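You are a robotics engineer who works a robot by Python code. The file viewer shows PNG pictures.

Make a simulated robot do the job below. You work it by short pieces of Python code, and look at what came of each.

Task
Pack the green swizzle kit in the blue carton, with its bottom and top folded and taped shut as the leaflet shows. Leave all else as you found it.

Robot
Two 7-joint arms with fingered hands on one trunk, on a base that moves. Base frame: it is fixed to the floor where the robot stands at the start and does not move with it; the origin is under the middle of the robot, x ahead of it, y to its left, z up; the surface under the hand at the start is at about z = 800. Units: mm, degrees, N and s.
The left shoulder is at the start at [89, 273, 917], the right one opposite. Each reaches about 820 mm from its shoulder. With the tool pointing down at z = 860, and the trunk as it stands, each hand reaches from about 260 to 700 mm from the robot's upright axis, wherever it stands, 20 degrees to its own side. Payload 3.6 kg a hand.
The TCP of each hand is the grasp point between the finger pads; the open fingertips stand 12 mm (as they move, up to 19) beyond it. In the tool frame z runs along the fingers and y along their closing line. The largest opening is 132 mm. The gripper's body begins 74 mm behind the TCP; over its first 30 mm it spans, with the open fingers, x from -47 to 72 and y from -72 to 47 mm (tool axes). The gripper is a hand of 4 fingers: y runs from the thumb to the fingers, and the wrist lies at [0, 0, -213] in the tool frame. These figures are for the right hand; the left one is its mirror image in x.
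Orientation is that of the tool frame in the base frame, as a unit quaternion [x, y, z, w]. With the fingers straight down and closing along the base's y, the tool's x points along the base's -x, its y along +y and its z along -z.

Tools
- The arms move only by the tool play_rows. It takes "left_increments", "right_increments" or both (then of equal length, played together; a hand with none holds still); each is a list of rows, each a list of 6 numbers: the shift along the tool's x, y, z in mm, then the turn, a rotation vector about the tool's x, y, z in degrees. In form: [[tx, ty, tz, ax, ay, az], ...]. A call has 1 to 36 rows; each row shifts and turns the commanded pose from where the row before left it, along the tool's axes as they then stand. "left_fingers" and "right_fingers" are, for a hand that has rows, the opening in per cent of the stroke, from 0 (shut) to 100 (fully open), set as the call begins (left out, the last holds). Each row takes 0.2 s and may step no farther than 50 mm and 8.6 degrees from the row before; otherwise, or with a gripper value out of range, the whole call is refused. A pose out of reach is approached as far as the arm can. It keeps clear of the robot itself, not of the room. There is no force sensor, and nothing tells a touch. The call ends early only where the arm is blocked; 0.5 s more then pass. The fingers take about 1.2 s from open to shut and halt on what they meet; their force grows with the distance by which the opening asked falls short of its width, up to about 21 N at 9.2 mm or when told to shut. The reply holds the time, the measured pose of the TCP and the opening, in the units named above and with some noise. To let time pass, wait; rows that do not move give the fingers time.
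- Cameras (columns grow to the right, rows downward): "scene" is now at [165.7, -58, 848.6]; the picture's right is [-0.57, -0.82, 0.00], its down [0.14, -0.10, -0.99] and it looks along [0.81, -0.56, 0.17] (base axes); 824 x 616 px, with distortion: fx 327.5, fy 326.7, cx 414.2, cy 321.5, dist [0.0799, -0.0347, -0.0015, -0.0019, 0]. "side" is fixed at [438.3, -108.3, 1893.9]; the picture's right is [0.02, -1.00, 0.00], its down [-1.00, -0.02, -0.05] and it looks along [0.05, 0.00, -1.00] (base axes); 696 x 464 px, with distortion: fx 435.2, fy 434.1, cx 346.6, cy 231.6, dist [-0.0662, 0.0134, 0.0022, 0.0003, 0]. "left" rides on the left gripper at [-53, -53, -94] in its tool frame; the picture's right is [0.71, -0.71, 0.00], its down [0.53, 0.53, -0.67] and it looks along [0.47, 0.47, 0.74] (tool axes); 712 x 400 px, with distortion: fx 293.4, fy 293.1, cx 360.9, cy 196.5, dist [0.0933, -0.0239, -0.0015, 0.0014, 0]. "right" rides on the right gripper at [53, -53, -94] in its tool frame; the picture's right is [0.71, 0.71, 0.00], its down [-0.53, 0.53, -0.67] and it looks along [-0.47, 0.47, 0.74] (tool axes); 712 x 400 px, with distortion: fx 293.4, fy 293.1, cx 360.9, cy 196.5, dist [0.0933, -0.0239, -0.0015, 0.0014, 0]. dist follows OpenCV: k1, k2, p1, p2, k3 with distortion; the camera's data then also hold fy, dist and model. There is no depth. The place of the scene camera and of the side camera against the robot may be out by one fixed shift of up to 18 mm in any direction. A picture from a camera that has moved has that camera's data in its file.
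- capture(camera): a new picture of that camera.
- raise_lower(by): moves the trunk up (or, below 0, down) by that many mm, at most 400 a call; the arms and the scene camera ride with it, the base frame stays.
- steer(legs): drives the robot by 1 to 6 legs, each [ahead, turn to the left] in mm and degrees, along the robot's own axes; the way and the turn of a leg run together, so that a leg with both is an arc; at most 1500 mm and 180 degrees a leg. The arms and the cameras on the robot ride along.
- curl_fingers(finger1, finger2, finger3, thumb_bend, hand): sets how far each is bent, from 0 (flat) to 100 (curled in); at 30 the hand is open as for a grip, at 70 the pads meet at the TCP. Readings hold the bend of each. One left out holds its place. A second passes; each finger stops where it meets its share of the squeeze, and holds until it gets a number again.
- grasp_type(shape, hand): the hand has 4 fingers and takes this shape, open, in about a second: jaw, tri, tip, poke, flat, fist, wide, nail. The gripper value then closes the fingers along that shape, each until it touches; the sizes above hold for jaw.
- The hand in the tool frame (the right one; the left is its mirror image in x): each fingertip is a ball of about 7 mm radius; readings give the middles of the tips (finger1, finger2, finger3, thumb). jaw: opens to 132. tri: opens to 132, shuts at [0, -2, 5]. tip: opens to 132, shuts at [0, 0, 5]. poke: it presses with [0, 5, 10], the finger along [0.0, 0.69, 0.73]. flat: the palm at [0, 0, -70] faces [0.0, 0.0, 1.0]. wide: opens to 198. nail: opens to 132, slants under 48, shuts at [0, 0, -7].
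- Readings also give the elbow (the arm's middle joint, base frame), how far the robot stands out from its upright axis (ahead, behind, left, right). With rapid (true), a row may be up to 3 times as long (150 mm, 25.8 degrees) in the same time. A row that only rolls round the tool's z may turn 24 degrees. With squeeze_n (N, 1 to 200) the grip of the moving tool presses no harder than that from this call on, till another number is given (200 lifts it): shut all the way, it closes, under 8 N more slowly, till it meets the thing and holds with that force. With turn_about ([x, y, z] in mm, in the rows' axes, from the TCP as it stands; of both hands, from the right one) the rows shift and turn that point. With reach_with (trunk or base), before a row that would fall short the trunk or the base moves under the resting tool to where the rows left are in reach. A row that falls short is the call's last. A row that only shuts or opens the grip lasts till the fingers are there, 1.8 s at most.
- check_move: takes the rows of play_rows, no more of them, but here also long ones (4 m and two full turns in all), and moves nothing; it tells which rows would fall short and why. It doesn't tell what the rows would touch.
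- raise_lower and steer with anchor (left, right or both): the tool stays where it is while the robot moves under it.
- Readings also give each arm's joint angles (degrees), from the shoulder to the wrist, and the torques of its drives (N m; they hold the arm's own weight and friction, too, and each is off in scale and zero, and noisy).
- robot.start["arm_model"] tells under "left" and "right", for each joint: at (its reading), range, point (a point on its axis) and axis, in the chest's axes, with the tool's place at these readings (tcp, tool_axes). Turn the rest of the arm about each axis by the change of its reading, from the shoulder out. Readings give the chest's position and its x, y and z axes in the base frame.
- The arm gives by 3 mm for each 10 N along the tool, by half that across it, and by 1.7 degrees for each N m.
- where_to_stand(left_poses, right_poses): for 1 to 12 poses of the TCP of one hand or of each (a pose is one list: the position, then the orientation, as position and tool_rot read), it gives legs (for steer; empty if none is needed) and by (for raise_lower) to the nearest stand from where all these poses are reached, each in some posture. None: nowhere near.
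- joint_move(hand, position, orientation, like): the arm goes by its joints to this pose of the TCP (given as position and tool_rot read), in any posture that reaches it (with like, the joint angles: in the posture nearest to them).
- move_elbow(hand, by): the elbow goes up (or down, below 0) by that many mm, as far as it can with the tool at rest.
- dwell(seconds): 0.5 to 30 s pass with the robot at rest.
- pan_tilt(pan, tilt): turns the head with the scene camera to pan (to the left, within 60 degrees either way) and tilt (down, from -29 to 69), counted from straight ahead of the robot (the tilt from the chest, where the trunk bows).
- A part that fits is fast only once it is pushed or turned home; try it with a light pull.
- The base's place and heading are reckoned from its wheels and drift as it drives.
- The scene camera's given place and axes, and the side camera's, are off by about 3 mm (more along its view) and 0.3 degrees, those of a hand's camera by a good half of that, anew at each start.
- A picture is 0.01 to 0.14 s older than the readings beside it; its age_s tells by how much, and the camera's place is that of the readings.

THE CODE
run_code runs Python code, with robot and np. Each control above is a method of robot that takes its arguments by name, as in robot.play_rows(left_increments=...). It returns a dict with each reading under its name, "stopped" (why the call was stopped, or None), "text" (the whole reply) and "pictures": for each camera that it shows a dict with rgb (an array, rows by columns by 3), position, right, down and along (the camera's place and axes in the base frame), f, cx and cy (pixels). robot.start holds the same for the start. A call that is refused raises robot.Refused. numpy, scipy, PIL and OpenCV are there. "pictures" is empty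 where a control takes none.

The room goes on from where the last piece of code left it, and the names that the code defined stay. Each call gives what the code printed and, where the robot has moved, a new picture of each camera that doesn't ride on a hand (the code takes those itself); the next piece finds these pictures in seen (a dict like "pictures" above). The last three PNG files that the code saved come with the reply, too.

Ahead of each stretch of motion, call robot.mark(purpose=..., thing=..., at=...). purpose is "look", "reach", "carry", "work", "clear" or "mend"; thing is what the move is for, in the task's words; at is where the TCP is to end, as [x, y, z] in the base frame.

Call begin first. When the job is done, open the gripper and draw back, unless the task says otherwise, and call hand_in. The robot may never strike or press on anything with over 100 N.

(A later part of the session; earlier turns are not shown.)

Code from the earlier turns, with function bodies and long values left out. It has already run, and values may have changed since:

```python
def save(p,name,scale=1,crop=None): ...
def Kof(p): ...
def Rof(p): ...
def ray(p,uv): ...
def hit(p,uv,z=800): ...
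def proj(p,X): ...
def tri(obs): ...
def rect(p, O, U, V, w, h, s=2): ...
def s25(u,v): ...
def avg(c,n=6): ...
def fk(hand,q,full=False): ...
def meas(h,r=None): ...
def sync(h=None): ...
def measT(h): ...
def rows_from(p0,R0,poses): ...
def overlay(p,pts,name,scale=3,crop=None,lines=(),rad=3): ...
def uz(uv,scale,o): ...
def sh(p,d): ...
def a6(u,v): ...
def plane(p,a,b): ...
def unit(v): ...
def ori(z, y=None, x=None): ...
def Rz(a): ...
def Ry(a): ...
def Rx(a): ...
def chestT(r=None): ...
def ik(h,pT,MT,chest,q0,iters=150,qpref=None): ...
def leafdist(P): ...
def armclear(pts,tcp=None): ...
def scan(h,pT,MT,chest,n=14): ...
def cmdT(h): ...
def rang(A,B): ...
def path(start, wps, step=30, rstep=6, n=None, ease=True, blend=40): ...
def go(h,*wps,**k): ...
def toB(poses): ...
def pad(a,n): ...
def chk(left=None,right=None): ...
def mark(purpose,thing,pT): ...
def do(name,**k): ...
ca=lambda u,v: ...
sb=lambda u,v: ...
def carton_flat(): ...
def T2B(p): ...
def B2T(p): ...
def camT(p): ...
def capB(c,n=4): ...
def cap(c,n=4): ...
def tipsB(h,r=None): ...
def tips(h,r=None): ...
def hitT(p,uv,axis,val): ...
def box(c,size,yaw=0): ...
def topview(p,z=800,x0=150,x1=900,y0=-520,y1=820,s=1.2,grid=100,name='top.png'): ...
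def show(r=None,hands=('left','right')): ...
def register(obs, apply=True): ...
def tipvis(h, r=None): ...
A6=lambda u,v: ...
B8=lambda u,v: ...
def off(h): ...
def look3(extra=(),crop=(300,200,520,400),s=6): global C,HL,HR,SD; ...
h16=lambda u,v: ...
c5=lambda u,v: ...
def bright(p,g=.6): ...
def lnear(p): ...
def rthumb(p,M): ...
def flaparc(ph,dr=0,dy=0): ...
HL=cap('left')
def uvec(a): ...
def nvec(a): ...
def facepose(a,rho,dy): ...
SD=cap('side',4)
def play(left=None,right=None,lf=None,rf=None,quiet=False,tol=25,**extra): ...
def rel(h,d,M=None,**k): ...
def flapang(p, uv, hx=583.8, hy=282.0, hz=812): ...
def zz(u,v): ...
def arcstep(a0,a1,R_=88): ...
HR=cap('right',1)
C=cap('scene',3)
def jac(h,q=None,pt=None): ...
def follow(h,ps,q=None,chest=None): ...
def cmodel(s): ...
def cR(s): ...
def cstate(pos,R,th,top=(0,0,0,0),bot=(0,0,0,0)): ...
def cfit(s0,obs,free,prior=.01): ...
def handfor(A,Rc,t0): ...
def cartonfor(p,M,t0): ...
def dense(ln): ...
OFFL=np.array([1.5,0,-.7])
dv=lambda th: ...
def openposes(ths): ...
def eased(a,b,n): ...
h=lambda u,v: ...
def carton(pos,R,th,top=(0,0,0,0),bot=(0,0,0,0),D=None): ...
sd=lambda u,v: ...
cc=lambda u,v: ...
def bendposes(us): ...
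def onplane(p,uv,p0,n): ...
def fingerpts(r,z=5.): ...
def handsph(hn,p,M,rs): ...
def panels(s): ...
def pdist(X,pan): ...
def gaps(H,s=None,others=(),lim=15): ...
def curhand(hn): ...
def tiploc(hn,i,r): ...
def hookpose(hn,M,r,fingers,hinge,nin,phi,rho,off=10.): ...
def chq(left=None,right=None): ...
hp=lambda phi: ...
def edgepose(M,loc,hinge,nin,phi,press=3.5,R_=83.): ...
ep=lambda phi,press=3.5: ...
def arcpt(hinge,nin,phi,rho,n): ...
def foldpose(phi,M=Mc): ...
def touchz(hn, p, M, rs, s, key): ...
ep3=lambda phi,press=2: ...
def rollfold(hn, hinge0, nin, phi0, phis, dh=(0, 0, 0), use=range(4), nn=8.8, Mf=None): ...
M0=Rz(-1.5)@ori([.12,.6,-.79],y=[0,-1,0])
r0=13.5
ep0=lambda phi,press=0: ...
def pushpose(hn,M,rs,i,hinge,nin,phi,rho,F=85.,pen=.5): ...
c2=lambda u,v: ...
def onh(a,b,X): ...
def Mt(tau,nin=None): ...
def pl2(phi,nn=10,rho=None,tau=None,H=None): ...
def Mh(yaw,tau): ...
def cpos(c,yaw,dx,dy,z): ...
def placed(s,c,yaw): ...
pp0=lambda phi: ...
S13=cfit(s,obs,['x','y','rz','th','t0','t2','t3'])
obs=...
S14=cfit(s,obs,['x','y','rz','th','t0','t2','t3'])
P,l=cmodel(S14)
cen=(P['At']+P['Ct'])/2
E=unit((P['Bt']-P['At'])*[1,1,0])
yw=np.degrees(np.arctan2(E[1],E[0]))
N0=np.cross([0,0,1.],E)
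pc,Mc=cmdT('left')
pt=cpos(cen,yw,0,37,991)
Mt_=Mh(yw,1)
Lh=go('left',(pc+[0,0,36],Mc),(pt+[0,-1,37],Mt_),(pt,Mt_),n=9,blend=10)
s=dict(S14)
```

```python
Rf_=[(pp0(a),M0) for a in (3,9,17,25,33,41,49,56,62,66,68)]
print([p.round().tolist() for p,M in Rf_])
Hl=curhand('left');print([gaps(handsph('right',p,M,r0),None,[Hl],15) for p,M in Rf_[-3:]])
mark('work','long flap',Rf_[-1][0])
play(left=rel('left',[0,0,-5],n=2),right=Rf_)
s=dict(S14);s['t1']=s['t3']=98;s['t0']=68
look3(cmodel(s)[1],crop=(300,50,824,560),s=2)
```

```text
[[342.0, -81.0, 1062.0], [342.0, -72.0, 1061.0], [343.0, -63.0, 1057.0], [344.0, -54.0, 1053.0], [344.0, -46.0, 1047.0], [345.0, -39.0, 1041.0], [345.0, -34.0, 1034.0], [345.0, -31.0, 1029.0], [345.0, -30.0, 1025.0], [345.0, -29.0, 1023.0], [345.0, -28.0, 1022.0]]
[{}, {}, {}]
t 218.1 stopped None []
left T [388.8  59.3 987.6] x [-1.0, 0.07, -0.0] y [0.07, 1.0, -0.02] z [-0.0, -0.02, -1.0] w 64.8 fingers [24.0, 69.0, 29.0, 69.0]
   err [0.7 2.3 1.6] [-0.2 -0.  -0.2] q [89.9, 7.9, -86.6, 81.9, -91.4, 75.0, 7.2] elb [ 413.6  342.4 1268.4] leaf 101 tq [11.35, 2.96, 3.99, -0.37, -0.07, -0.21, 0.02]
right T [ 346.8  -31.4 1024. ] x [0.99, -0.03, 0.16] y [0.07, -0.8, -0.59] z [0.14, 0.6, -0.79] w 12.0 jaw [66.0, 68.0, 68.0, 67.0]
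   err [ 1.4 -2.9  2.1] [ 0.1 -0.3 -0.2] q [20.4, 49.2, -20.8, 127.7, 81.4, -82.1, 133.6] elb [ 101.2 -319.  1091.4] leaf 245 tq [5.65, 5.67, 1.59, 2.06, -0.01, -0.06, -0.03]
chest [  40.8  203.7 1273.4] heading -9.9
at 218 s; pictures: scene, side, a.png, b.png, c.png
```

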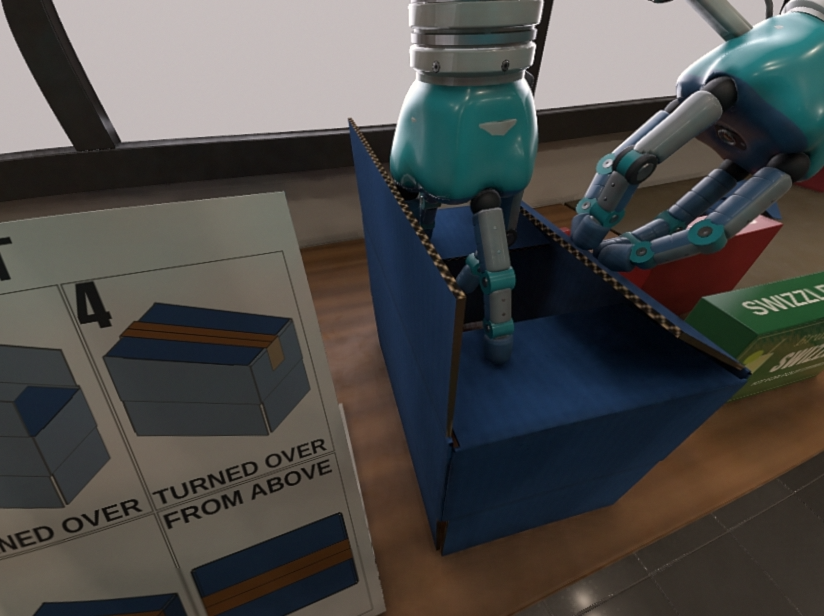

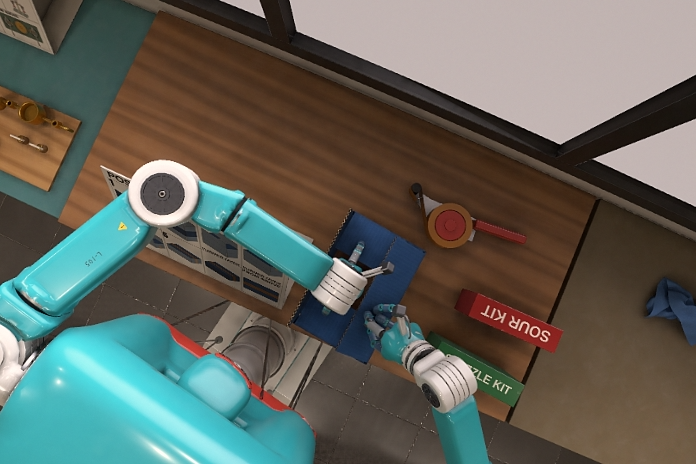

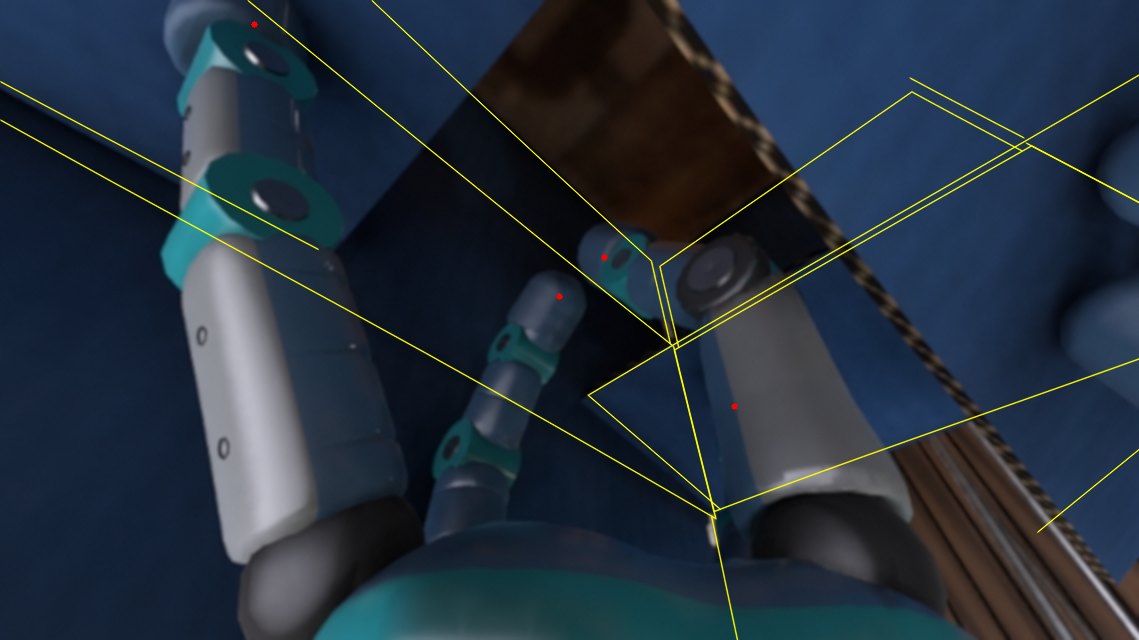

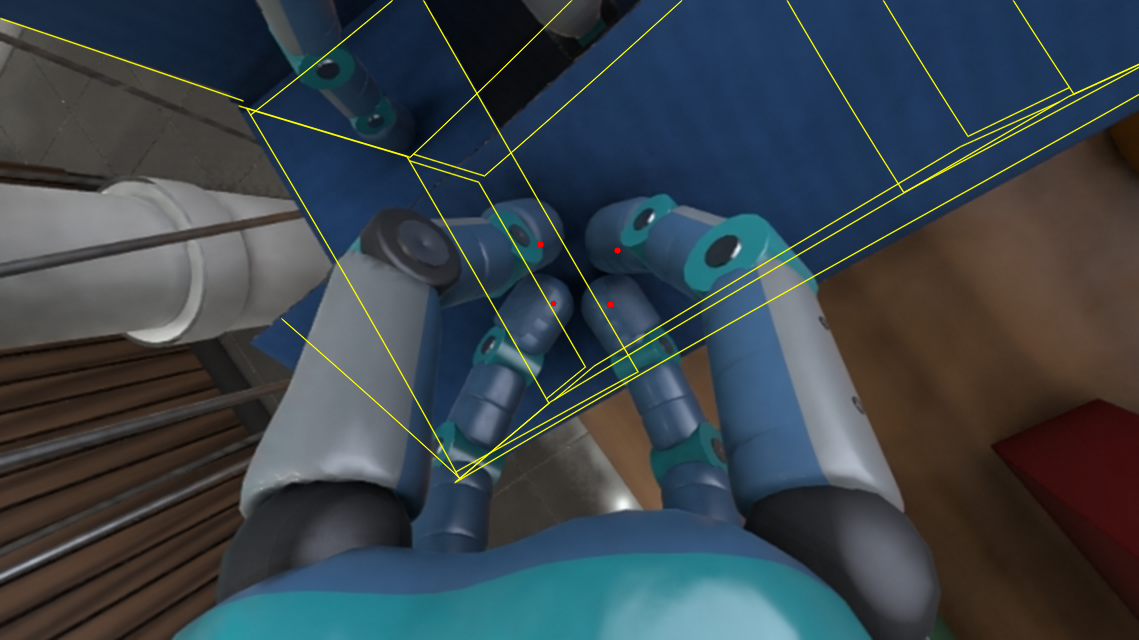

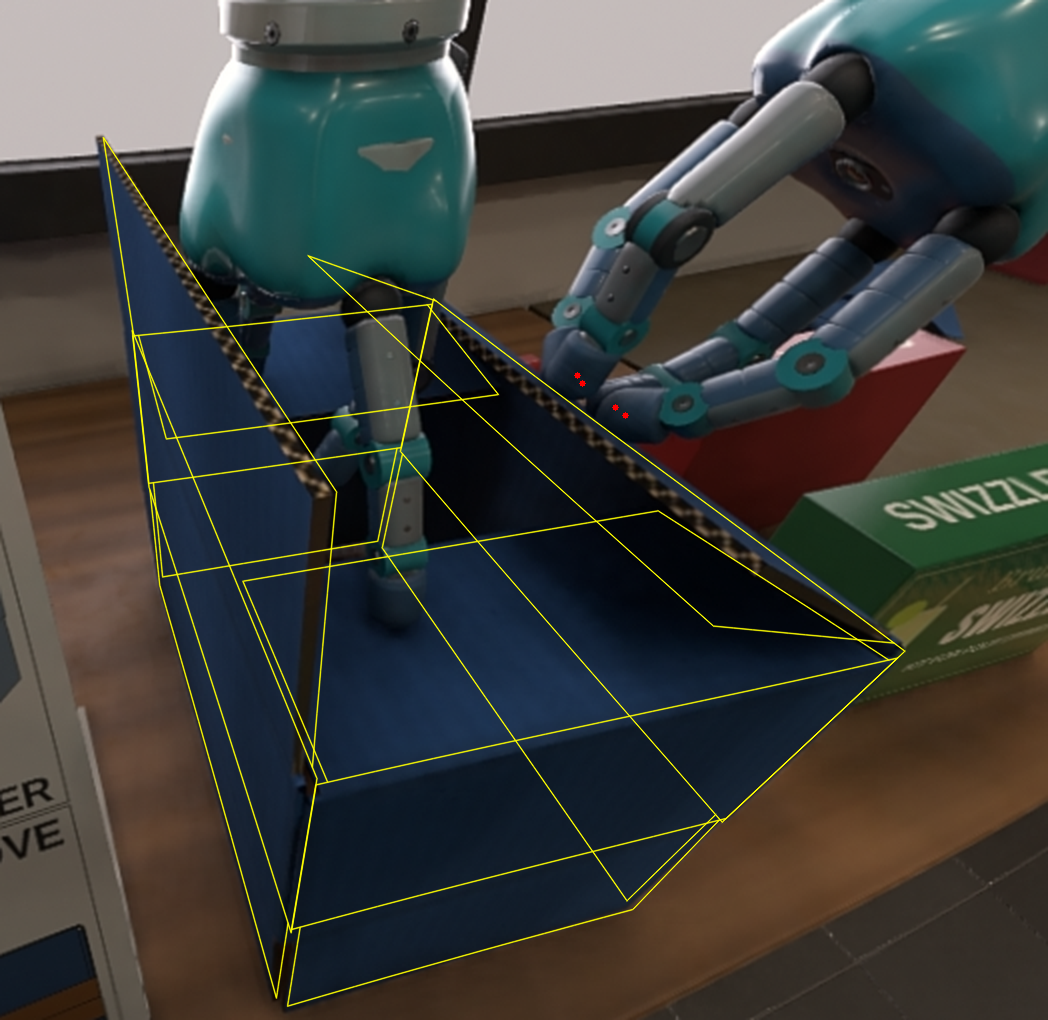

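```python
obs=[(C,'Dt',c2(305,782)),(C,'At',c2(903,652)),(C,'t2b',c2(322,493)),(C,'t2a',c2(99,138)),(C,'b3a',c2(286,1006)),(C,'b3b',c2(632,908)),(HR,'t0a',h(253,340)),(C,'t0a',c2(762,567))]
s=dict(S14);s['t0']=58;s['t1']=s['t3']=98
S15=cfit(s,obs,['x','y','rz','th','t0','t2'])
P,l=cmodel(S15);cen=(P['At']+P['Ct'])/2;E=unit((P['Bt']-P['At'])*[1,1,0]);yw=np.degrees(np.arctan2(E[1],E[0]));print(cen,yw)
N0=np.cross([0,0,1.],E);N2=-N0;H0=onh(P['At'],P['Bt'],344);a0=S15['t0']
print((tips('right')-H0)@arcpt([0,0,0],N0,a0,0,1),(tips('right')-H0)@arcpt([0,0,0],N0,a0,1,0))
from scipy.spatial.transform import Rotation as Rot
Mf=lambda u:Rot.from_rotvec(-E*np.radians(14)*u).as_matrix()
print(Mf(1)@M0)
Rr=rollfold('right',H0,N0,a0,[61,66,72,78,84,88,90],nn=8.8,Mf=Mf)
print([np.round(p).tolist() for p,M in Rr]);Hl=curhand('left')
print([gaps(handsph('right',p,M,r0),None,[Hl],15) for p,M in Rr]);print(chq(right=Rr))
for a in (60,70,80): s=dict(S15);s['t0']=a;print(gaps(Hl,s,lim=10))
```

```text
{'x': 248.4, 'y': -54.9, 'rz': -0.4, 'th': 88.2, 't0': 57.9, 't2': -3.4}
res [('Dt', [4.0, -1.4]), ('At', [-1.5, -1.2]), ('t2b', [-0.2, 0.7]), ('t2a', [1.1, -0.6]), ('b3a', [-0.6, 0.2]), ('b3b', [-1.2, -0.0]), ('t0a', [-0.6, -0.2]), ('t0a', [0.7, 4.0])]
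axes [[0.997, -0.074, 0.0], [0.074, 0.997, 0.0], [0.0, 0.0, 1.0]]
[387.2  19.9 988.2] -4.2515172118093165
[10.3  8.9  8.9  9.5] [46.6 33.5 43.7 59.7]
[[ 1.   0.1  0.1]
 [ 0.  -0.9  0.4]
 [ 0.1 -0.4 -0.9]]
[[345.0, -27.0, 1020.0], [346.0, -25.0, 1017.0], [346.0, -23.0, 1014.0], [346.0, -22.0, 1011.0], [346.0, -20.0, 1007.0], [346.0, -20.0, 1005.0], [346.0, -19.0, 1003.0]]
[{}, {}, {}, {'hand': (23.6, 'cam', 'wr')}, {'hand': (16.0, 'cam', 'wr')}, {'hand': (11.1, 'cam', 'wr')}, {'hand': (8.7, 'cam', 'wr')}]
every row is in reach
{'t0': (4.8, 'f4.4'), 't1': (-5.2, 'f1.0'), 't2': (0.0, 'f2.4'), 't3': (-5.1, 'f3.0')}
{'t0': (-1.4, 'f4.4'), 't1': (-5.2, 'f1.0'), 't2': (0.0, 'f2.4'), 't3': (-5.1, 'f3.0')}
{'t0': (2.9, 'f4.3'), 't1': (-5.2, 'f1.0'), 't2': (0.0, 'f2.4'), 't3': (-5.1, 'f3.0')}
at 218 s; pictures: scene, side
```

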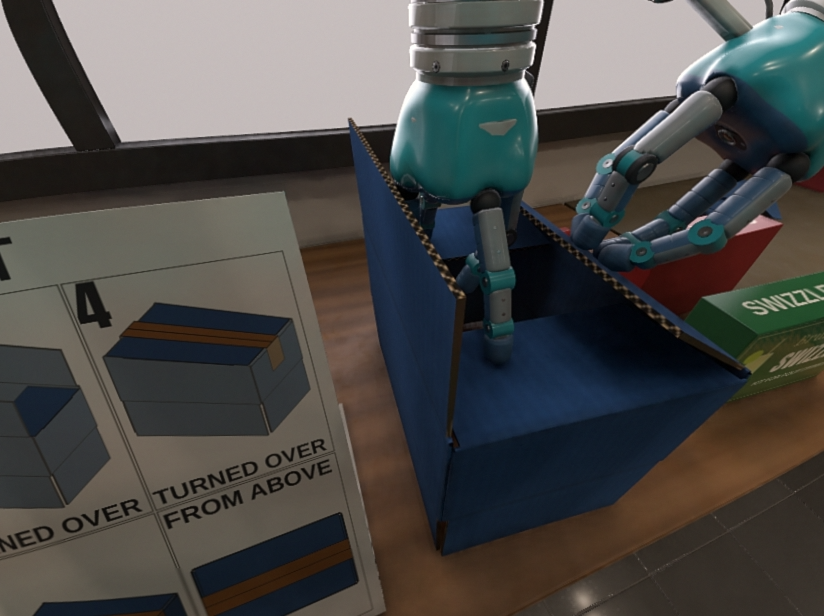

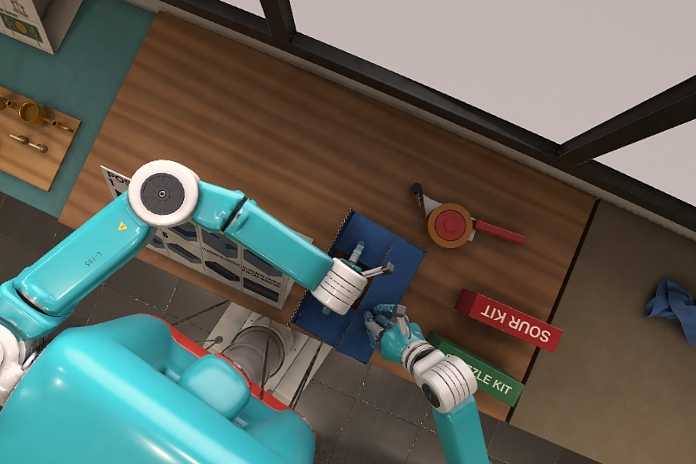

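```python
Rr=rollfold('right',H0,N0,a0,[61,66,72,78,84,88,90],nn=8.0)
print([np.round(p).tolist() for p,M in Rr])
mark('work','long flap',Rr[-1][0])
play(left=rel('left',[0,1,4],n=2),right=Rr)
s=dict(S15);s['t1']=s['t3']=93;s['t0']=90
look3(cmodel(s)[1],crop=(300,50,824,560),s=2);print(tips('right'))
```

```text
[[345.0, -27.0, 1020.0], [346.0, -26.0, 1017.0], [346.0, -24.0, 1014.0], [346.0, -23.0, 1011.0], [346.0, -22.0, 1008.0], [346.0, -22.0, 1006.0], [346.0, -22.0, 1005.0]]
t 220.0 stopped None []
left T [389.6  60.5 990.2] x [-1.0, 0.07, -0.0] y [0.07, 1.0, -0.02] z [-0.0, -0.02, -1.0] w 64.9 fingers [23.0, 69.0, 29.0, 69.0]
   err [1.5 2.5 0.2] [-0.2 -0.  -0.2] q [90.2, 8.2, -86.4, 82.4, -91.1, 75.2, 7.3] elb [ 417.2  342.7 1271.6] leaf 100 tq [11.89, 2.9, 4.71, -0.42, 0.01, -0.21, 0.05]
right T [ 347.5  -23.4 1008.8] x [0.99, -0.03, 0.16] y [0.07, -0.8, -0.59] z [0.14, 0.6, -0.79] w 13.0 jaw [66.0, 68.0, 63.0, 66.0]
   err [ 1.6 -1.6  4.2] [-0.  -0.5 -0.2] q [19.5, 47.8, -23.1, 126.9, 78.5, -80.8, 132.7] elb [  99.3 -310.9 1080.6] leaf 236 tq [4.95, 5.39, 1.47, 1.84, -0.2, -0.16, -0.02]
chest [  40.7  203.7 1273.4] heading -9.9
[[ 360.4  -21.1 1006.6]
 [ 349.1  -29.2  998.1]
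 [ 331.7  -17.9 1000.3]
 [ 347.7  -10.7 1012. ]]
at 220 s; pictures: scene, side, a.png, b.png, c.png
```

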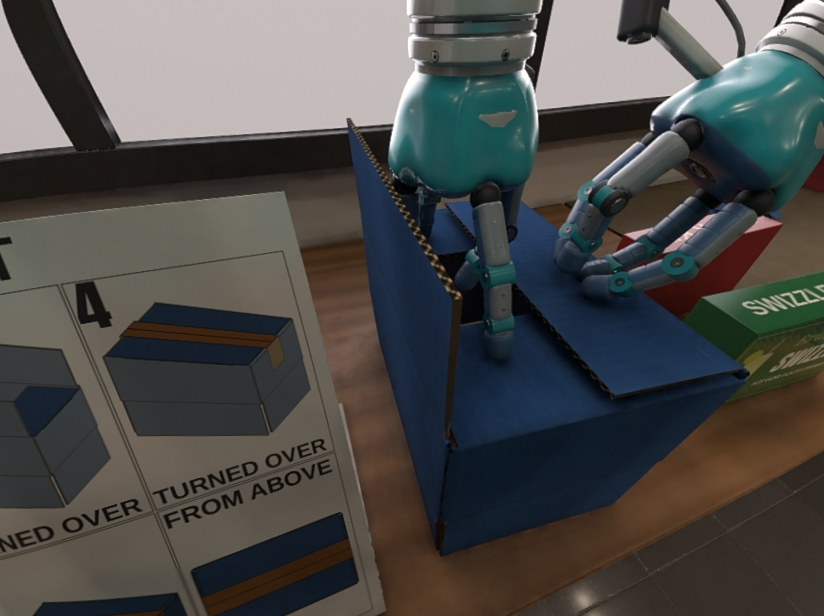

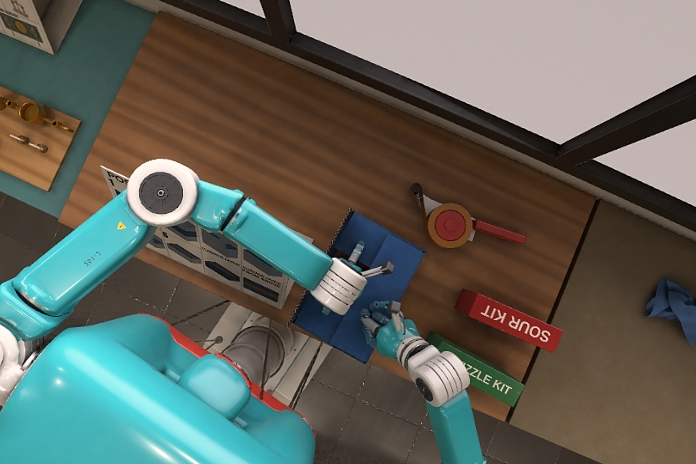

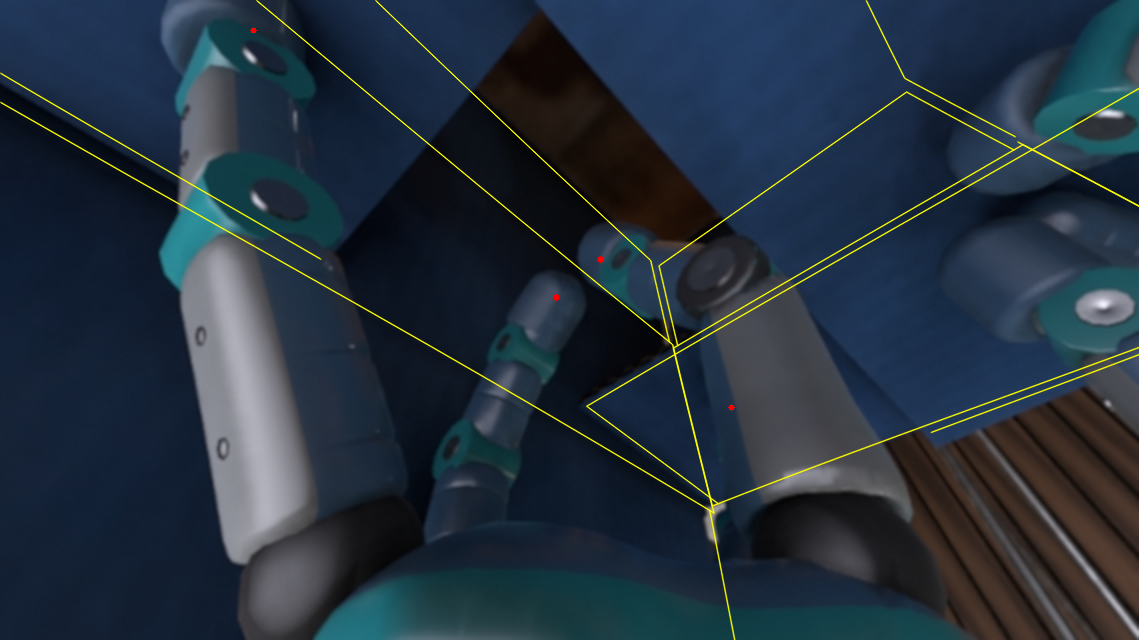

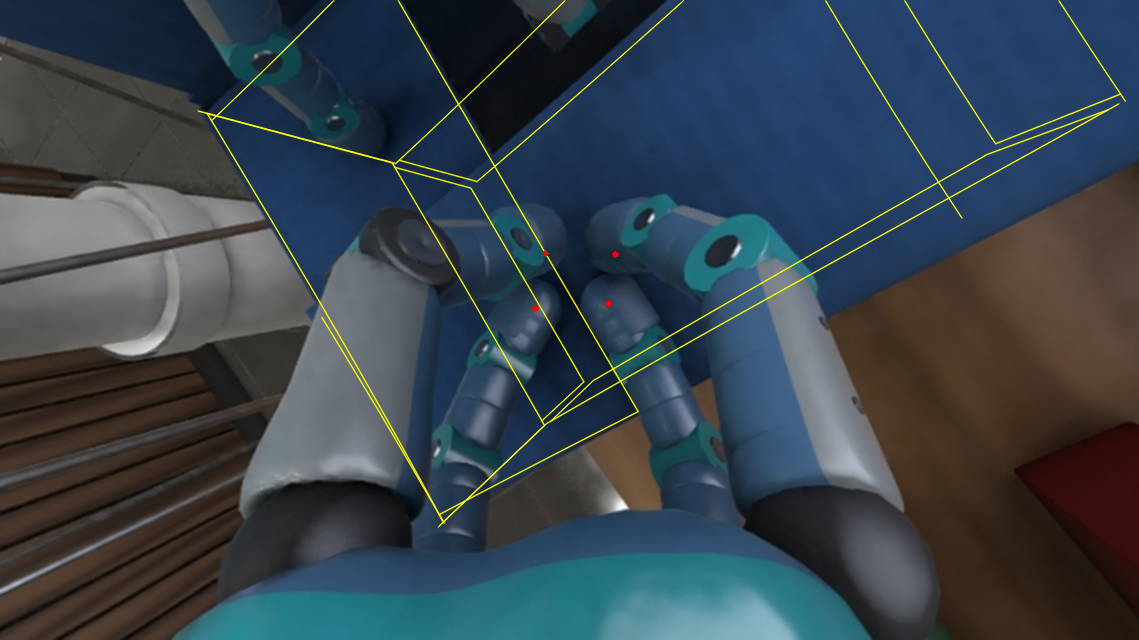

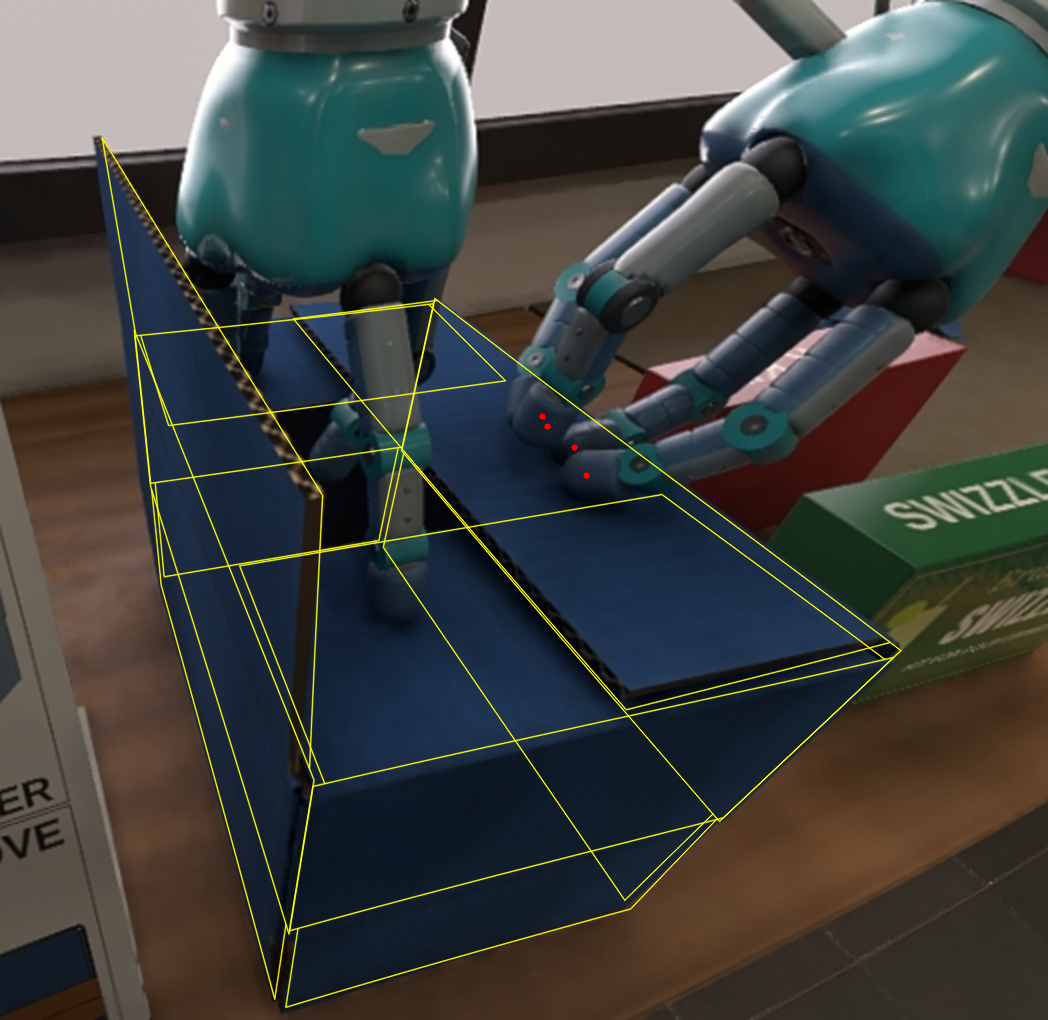

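```python
XL=408;H2=onh(P['Dt'],P['Ct'],XL)+[0,1,0];rL=52;RS=[52,8,52,55]
def pl2(phi,nn=10.5,rho=None,tau=None,H=None):
    H=H2 if H is None else H
    tau=np.interp(phi,[-3,30,60,90],[5,12,8,0]) if tau is None else tau
    M=Mt(tau);rho=np.interp(phi,[0,50,90],[77,65,62]) if rho is None else rho
    c=arcpt(H,N2,phi,rho,nn);loc=(tiploc('left',0,rL)+tiploc('left',2,rL))/2
    return c-M@loc-OFFL,M
Hr=curhand('right')
for phi in (-11,-3,10,20,30,45,60,75,85,90):
    p,M=pl2(phi);s=dict(S15);s['t0']=88;s['t2']=max(phi,-3);s['t1']=s['t3']=90
    print(phi,p.round(),gaps(handsph('left',p+OFFL,M,RS),s,[Hr],12))
pc,Mc=cmdT('left');pa,Ma=pl2(-11)
La=go('left',(pc+[2,-3,60],Mc),(pc+[6,0,110],Mc),(np.array([pa[0],pa[1]-4,1100]),Ma),n=10,blend=16)
s=dict(S15);s['t0']=88;s['t1']=s['t3']=90
for p,M in La: print(p.round(),gaps(handsph('left',p+OFFL,M,[78,8,76,8]),s,[Hr],12))
La2=path(La[-1],[(pa,Ma)],n=3)
Lf=[pl2(a) for a in (-3,5,15,26,37,48,59,69,78,85,89,90)]
print(chq(left=La+La2+Lf),[round(x[3]) for x in follow('left',La+La2+Lf)])
```

```text
-11 [ 408.  130. 1067.] {'leaf': (10.1, 'f2.2')}
-3 [ 408.  119. 1070.] {'t2': (1.5, 'f3.0'), 'leaf': (17.5, 'f2.2')}
10 [ 406.  103. 1069.] {'t2': (1.5, 'f1.0')}
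20 [ 405.   91. 1065.] {'t2': (1.4, 'f3.0')}
30 [ 405.   80. 1060.] {'t2': (1.4, 'f3.0')}
45 [ 404.   66. 1048.] {'t2': (1.2, 'f1.0')}
60 [ 403.   55. 1035.] {'t2': (1.0, 'f1.0')}
75 [ 402.   47. 1020.] {'t2': (0.8, 'f3.0'), 'hand': (14.7, 'f4.2', 'f1.3')}
85 [ 402.   44. 1010.] {'t0': (5.3, 'f4.0'), 't1': (8.9, 'f1.0'), 't2': (0.6, 'f3.0'), 't3': (10.7, 'f3.0'), 'hand': (12.7, 'f4.2', 'f1.2')}
90 [ 402.   43. 1004.] {'t0': (-1.4, 'f4.0'), 't1': (3.5, 'f1.0'), 't2': (0.5, 'f1.0'), 't3': (6.0, 'f3.0'), 'hand': (11.3, 'f4.3', 'f1.3')}
[388.  58. 998.] {'t1': (-2.5, 'f1.0'), 't2': (1.9, 'f2.4'), 't3': (-2.5, 'f3.0')}
[ 389.   57. 1016.] {'t2': (3.9, 'f2.4')}
[ 390.   56. 1037.] {'t2': (6.1, 'f2.4')}
[ 391.   56. 1059.] {}
[ 392.   57. 1080.] {}
[ 395.   62. 1096.] {}
[ 399.   79. 1100.] {}
[ 403.  100. 1100.] {'t2': (10.7, 'f2.0')}
[ 407.  118. 1100.] {'t2': (11.8, 'f4.0')}
[ 408.  126. 1100.] {}
every row is in reach [104, 107, 114, 124, 135, 142, 133, 121, 114, 111, 100, 90, 79, 85, 89, 92, 93, 96, 100, 105, 110, 115, 118, 120, 120]
at 220 s; pictures: scene, side
```

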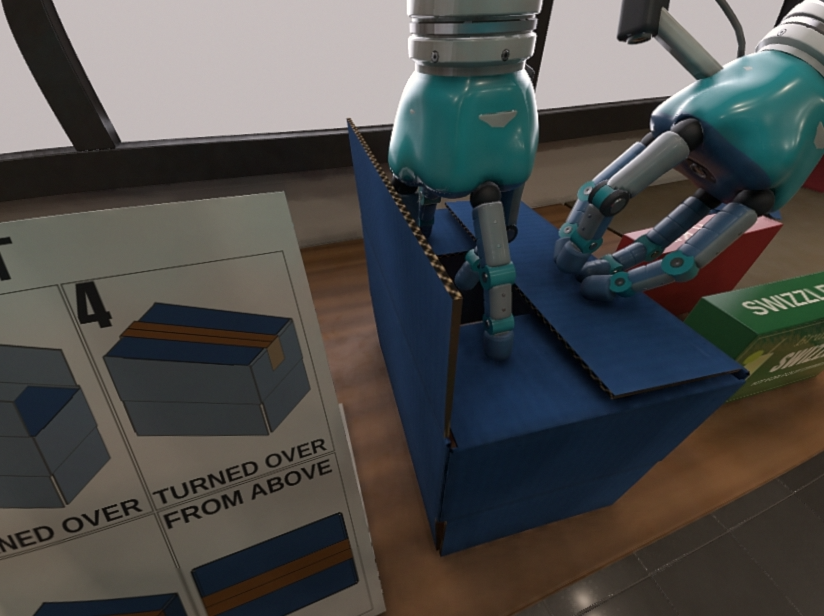

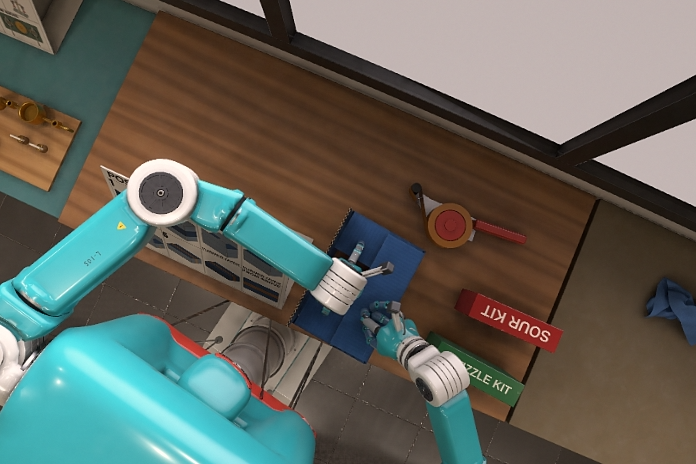

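```python
mark('reach','long flap',pa)
play(left=La,quiet=True)
do('curl_fingers',finger1=42,finger3=42,thumb_bend=40,hand='left')
pa,Ma=pl2(-9)
play(left=go('left',(pa,Ma),n=3))
s=dict(S15);s['t1']=s['t3']=90;s['t0']=88
look3(cmodel(s)[1],crop=(240,0,824,560),s=2);print(tips('left'))
```

```text
t 225.5 stopped None []
left T [ 409.1  127.9 1068.6] x [-1.0, 0.08, 0.0] y [0.08, 0.99, -0.09] z [-0.01, -0.09, -1.0] w 62.5 fingers [42.0, 69.0, 42.0, 42.0]
   err [0.9 0.7 0.3] [-0.1  0.  -0.2] q [91.7, 26.6, -79.5, 100.6, -87.6, 78.2, 7.1] elb [ 437.3  435.9 1313.7] leaf 81 tq [12.28, 3.55, 5.6, -0.63, -0.08, -0.13, 0.09]
chest [  40.8  203.8 1273.4] heading -9.9
[[ 462.8  123.3 1063.8]
 [ 410.   135.  1063.1]
 [ 356.   131.7 1063.3]
 [ 404.9   72.  1068.1]]
at 225 s; pictures: scene, side, a.png, b.png, c.png
```

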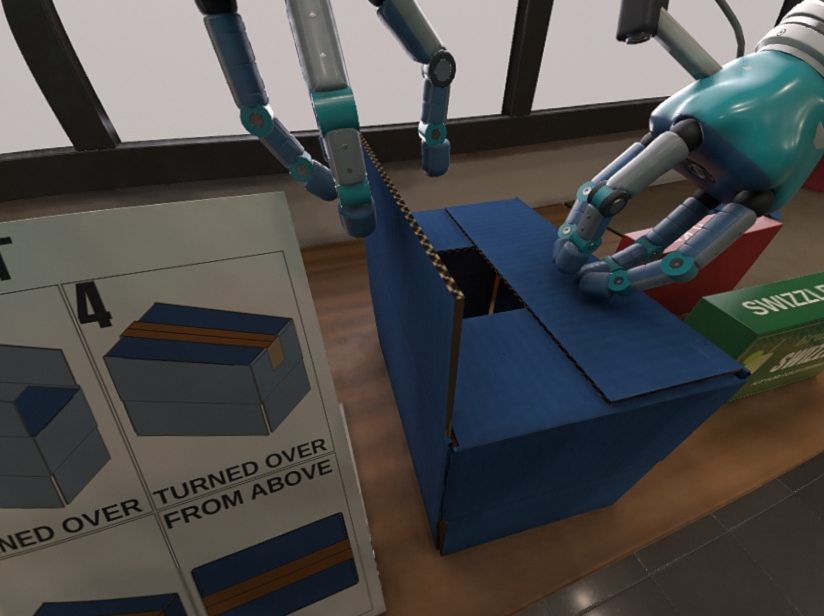

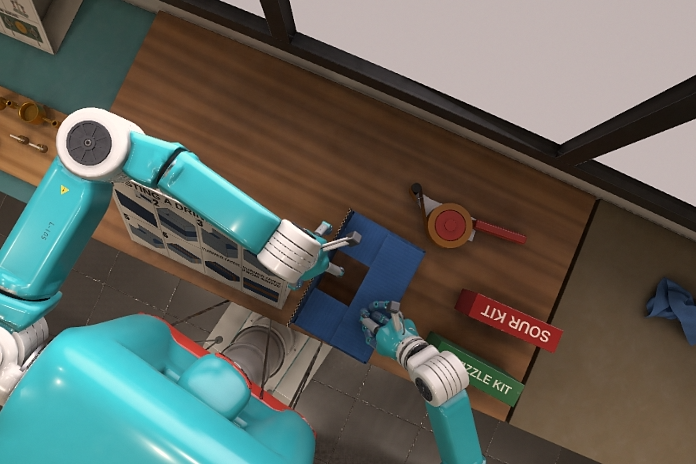

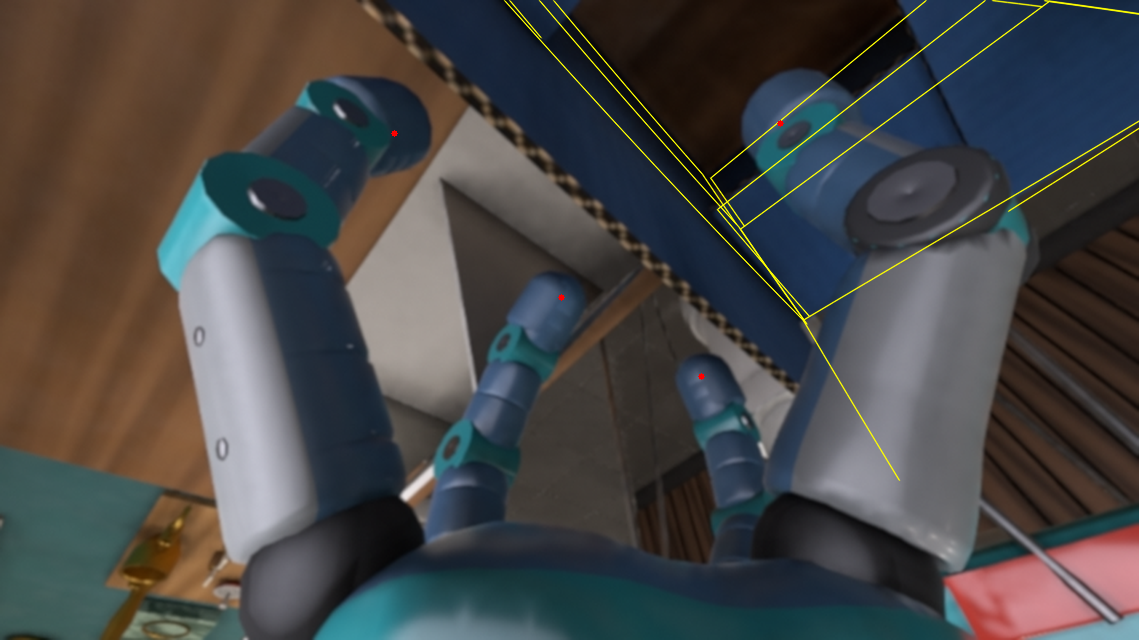

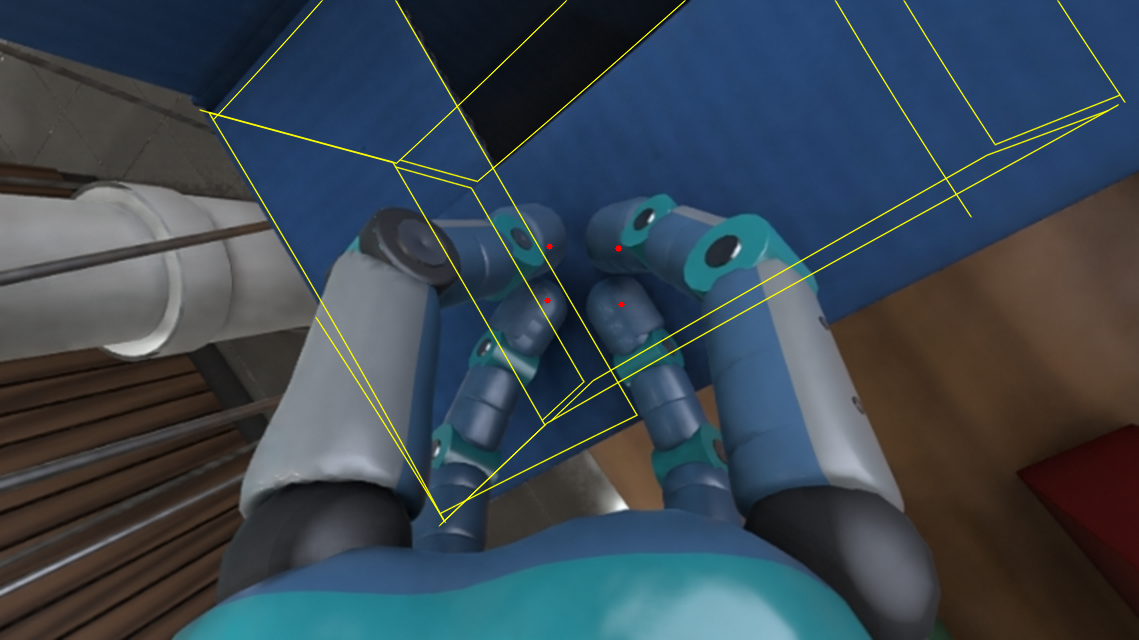

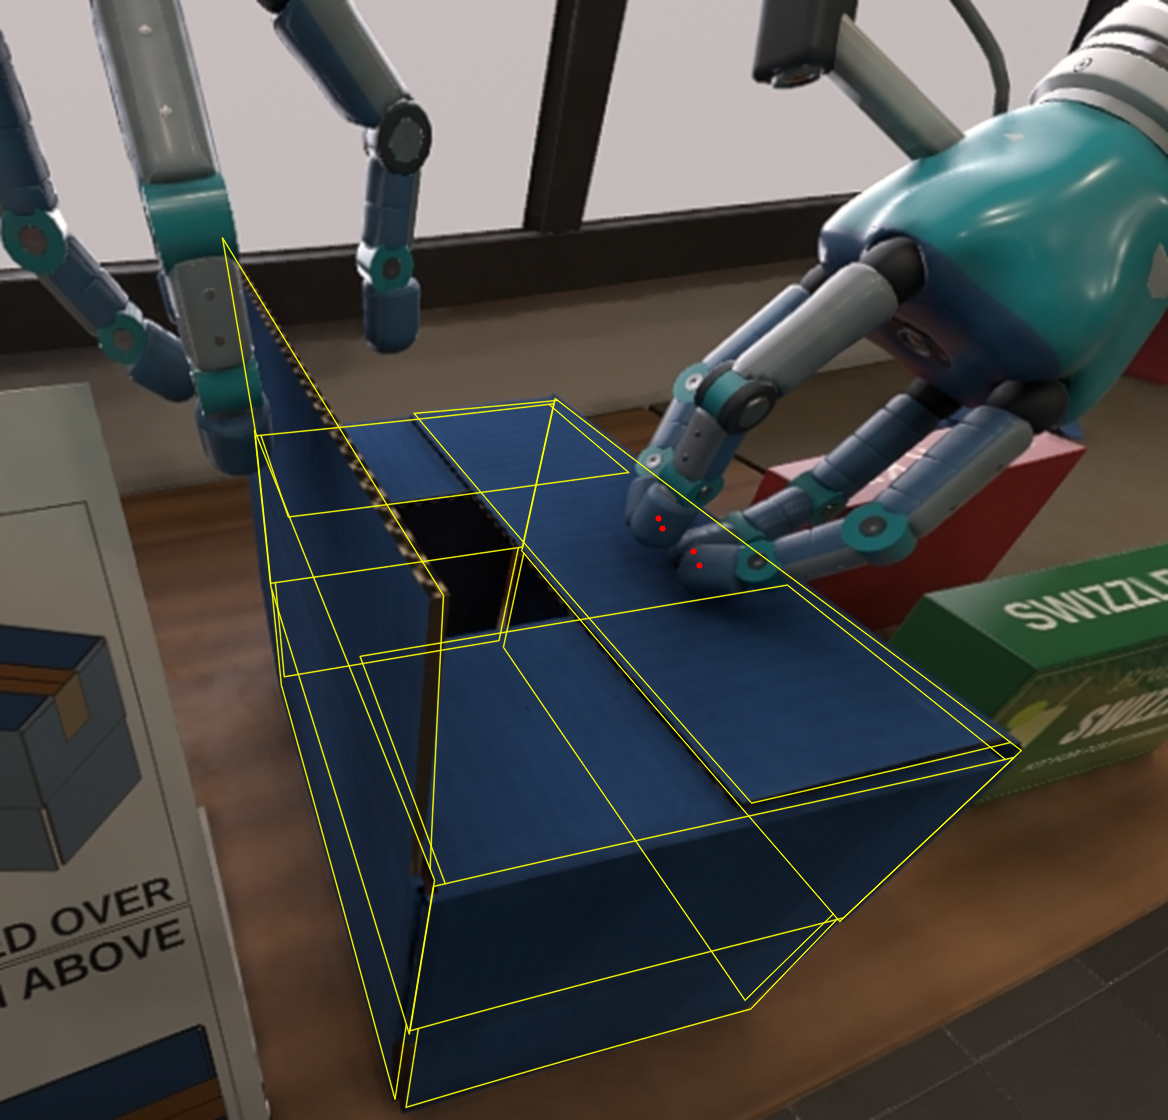

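```python
Lf=[pl2(a) for a in (-4,4,14,25,36,47,58,68,77,84,89,91)]
mark('work','long flap',Lf[-1][0])
play(left=Lf,right=rel('right',[0,0,-1.5],n=2))
s=dict(S15);s['t1']=s['t3']=90;s['t0']=90;s['t2']=90
look3(cmodel(s)[1],crop=(300,50,824,560),s=2);print(tips('left'),tips('right'))
```

```text
t 228.4 stopped None []
left T [ 402.6   43.  1004.8] x [-1.0, 0.07, 0.0] y [0.07, 1.0, -0.0] z [-0.0, -0.0, -1.0] w 62.4 fingers [42.0, 69.0, 42.0, 42.0]
   err [0.7 0.5 1.5] [-0.   0.1  0.1] q [91.5, 5.2, -84.1, 74.9, -89.3, 78.5, 2.6] elb [ 407.9  326.2 1278.3] leaf 120 tq [11.39, 2.69, 3.41, -0.76, 0.04, -0.02, 0.02]
right T [ 348.4  -21.6 1007.5] x [0.99, -0.03, 0.16] y [0.07, -0.8, -0.59] z [0.15, 0.6, -0.79] w 13.5 jaw [66.0, 66.0, 66.0, 66.0]
   err [2.6 0.2 4.4] [-0.  -0.6 -0.2] q [19.4, 47.7, -23.2, 126.9, 78.3, -80.6, 132.6] elb [  99.9 -310.7 1079.1] leaf 234 tq [3.84, 5.83, 1.23, 0.94, -0.35, -0.58, -0.06]
chest [  40.4  203.3 1274.9] heading -9.9
[[ 456.1   38.1  999. ]
 [ 403.5   50.5 1000. ]
 [ 351.2   47.4  998.5]
 [ 398.7  -12.7  999.3]] [[ 361.4  -19.3 1005.3]
 [ 349.9  -28.3  996. ]
 [ 336.2  -17.6 1001.4]
 [ 348.7   -8.8 1010.7]]
at 228 s; pictures: scene, side, a.png, b.png, c.png
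```

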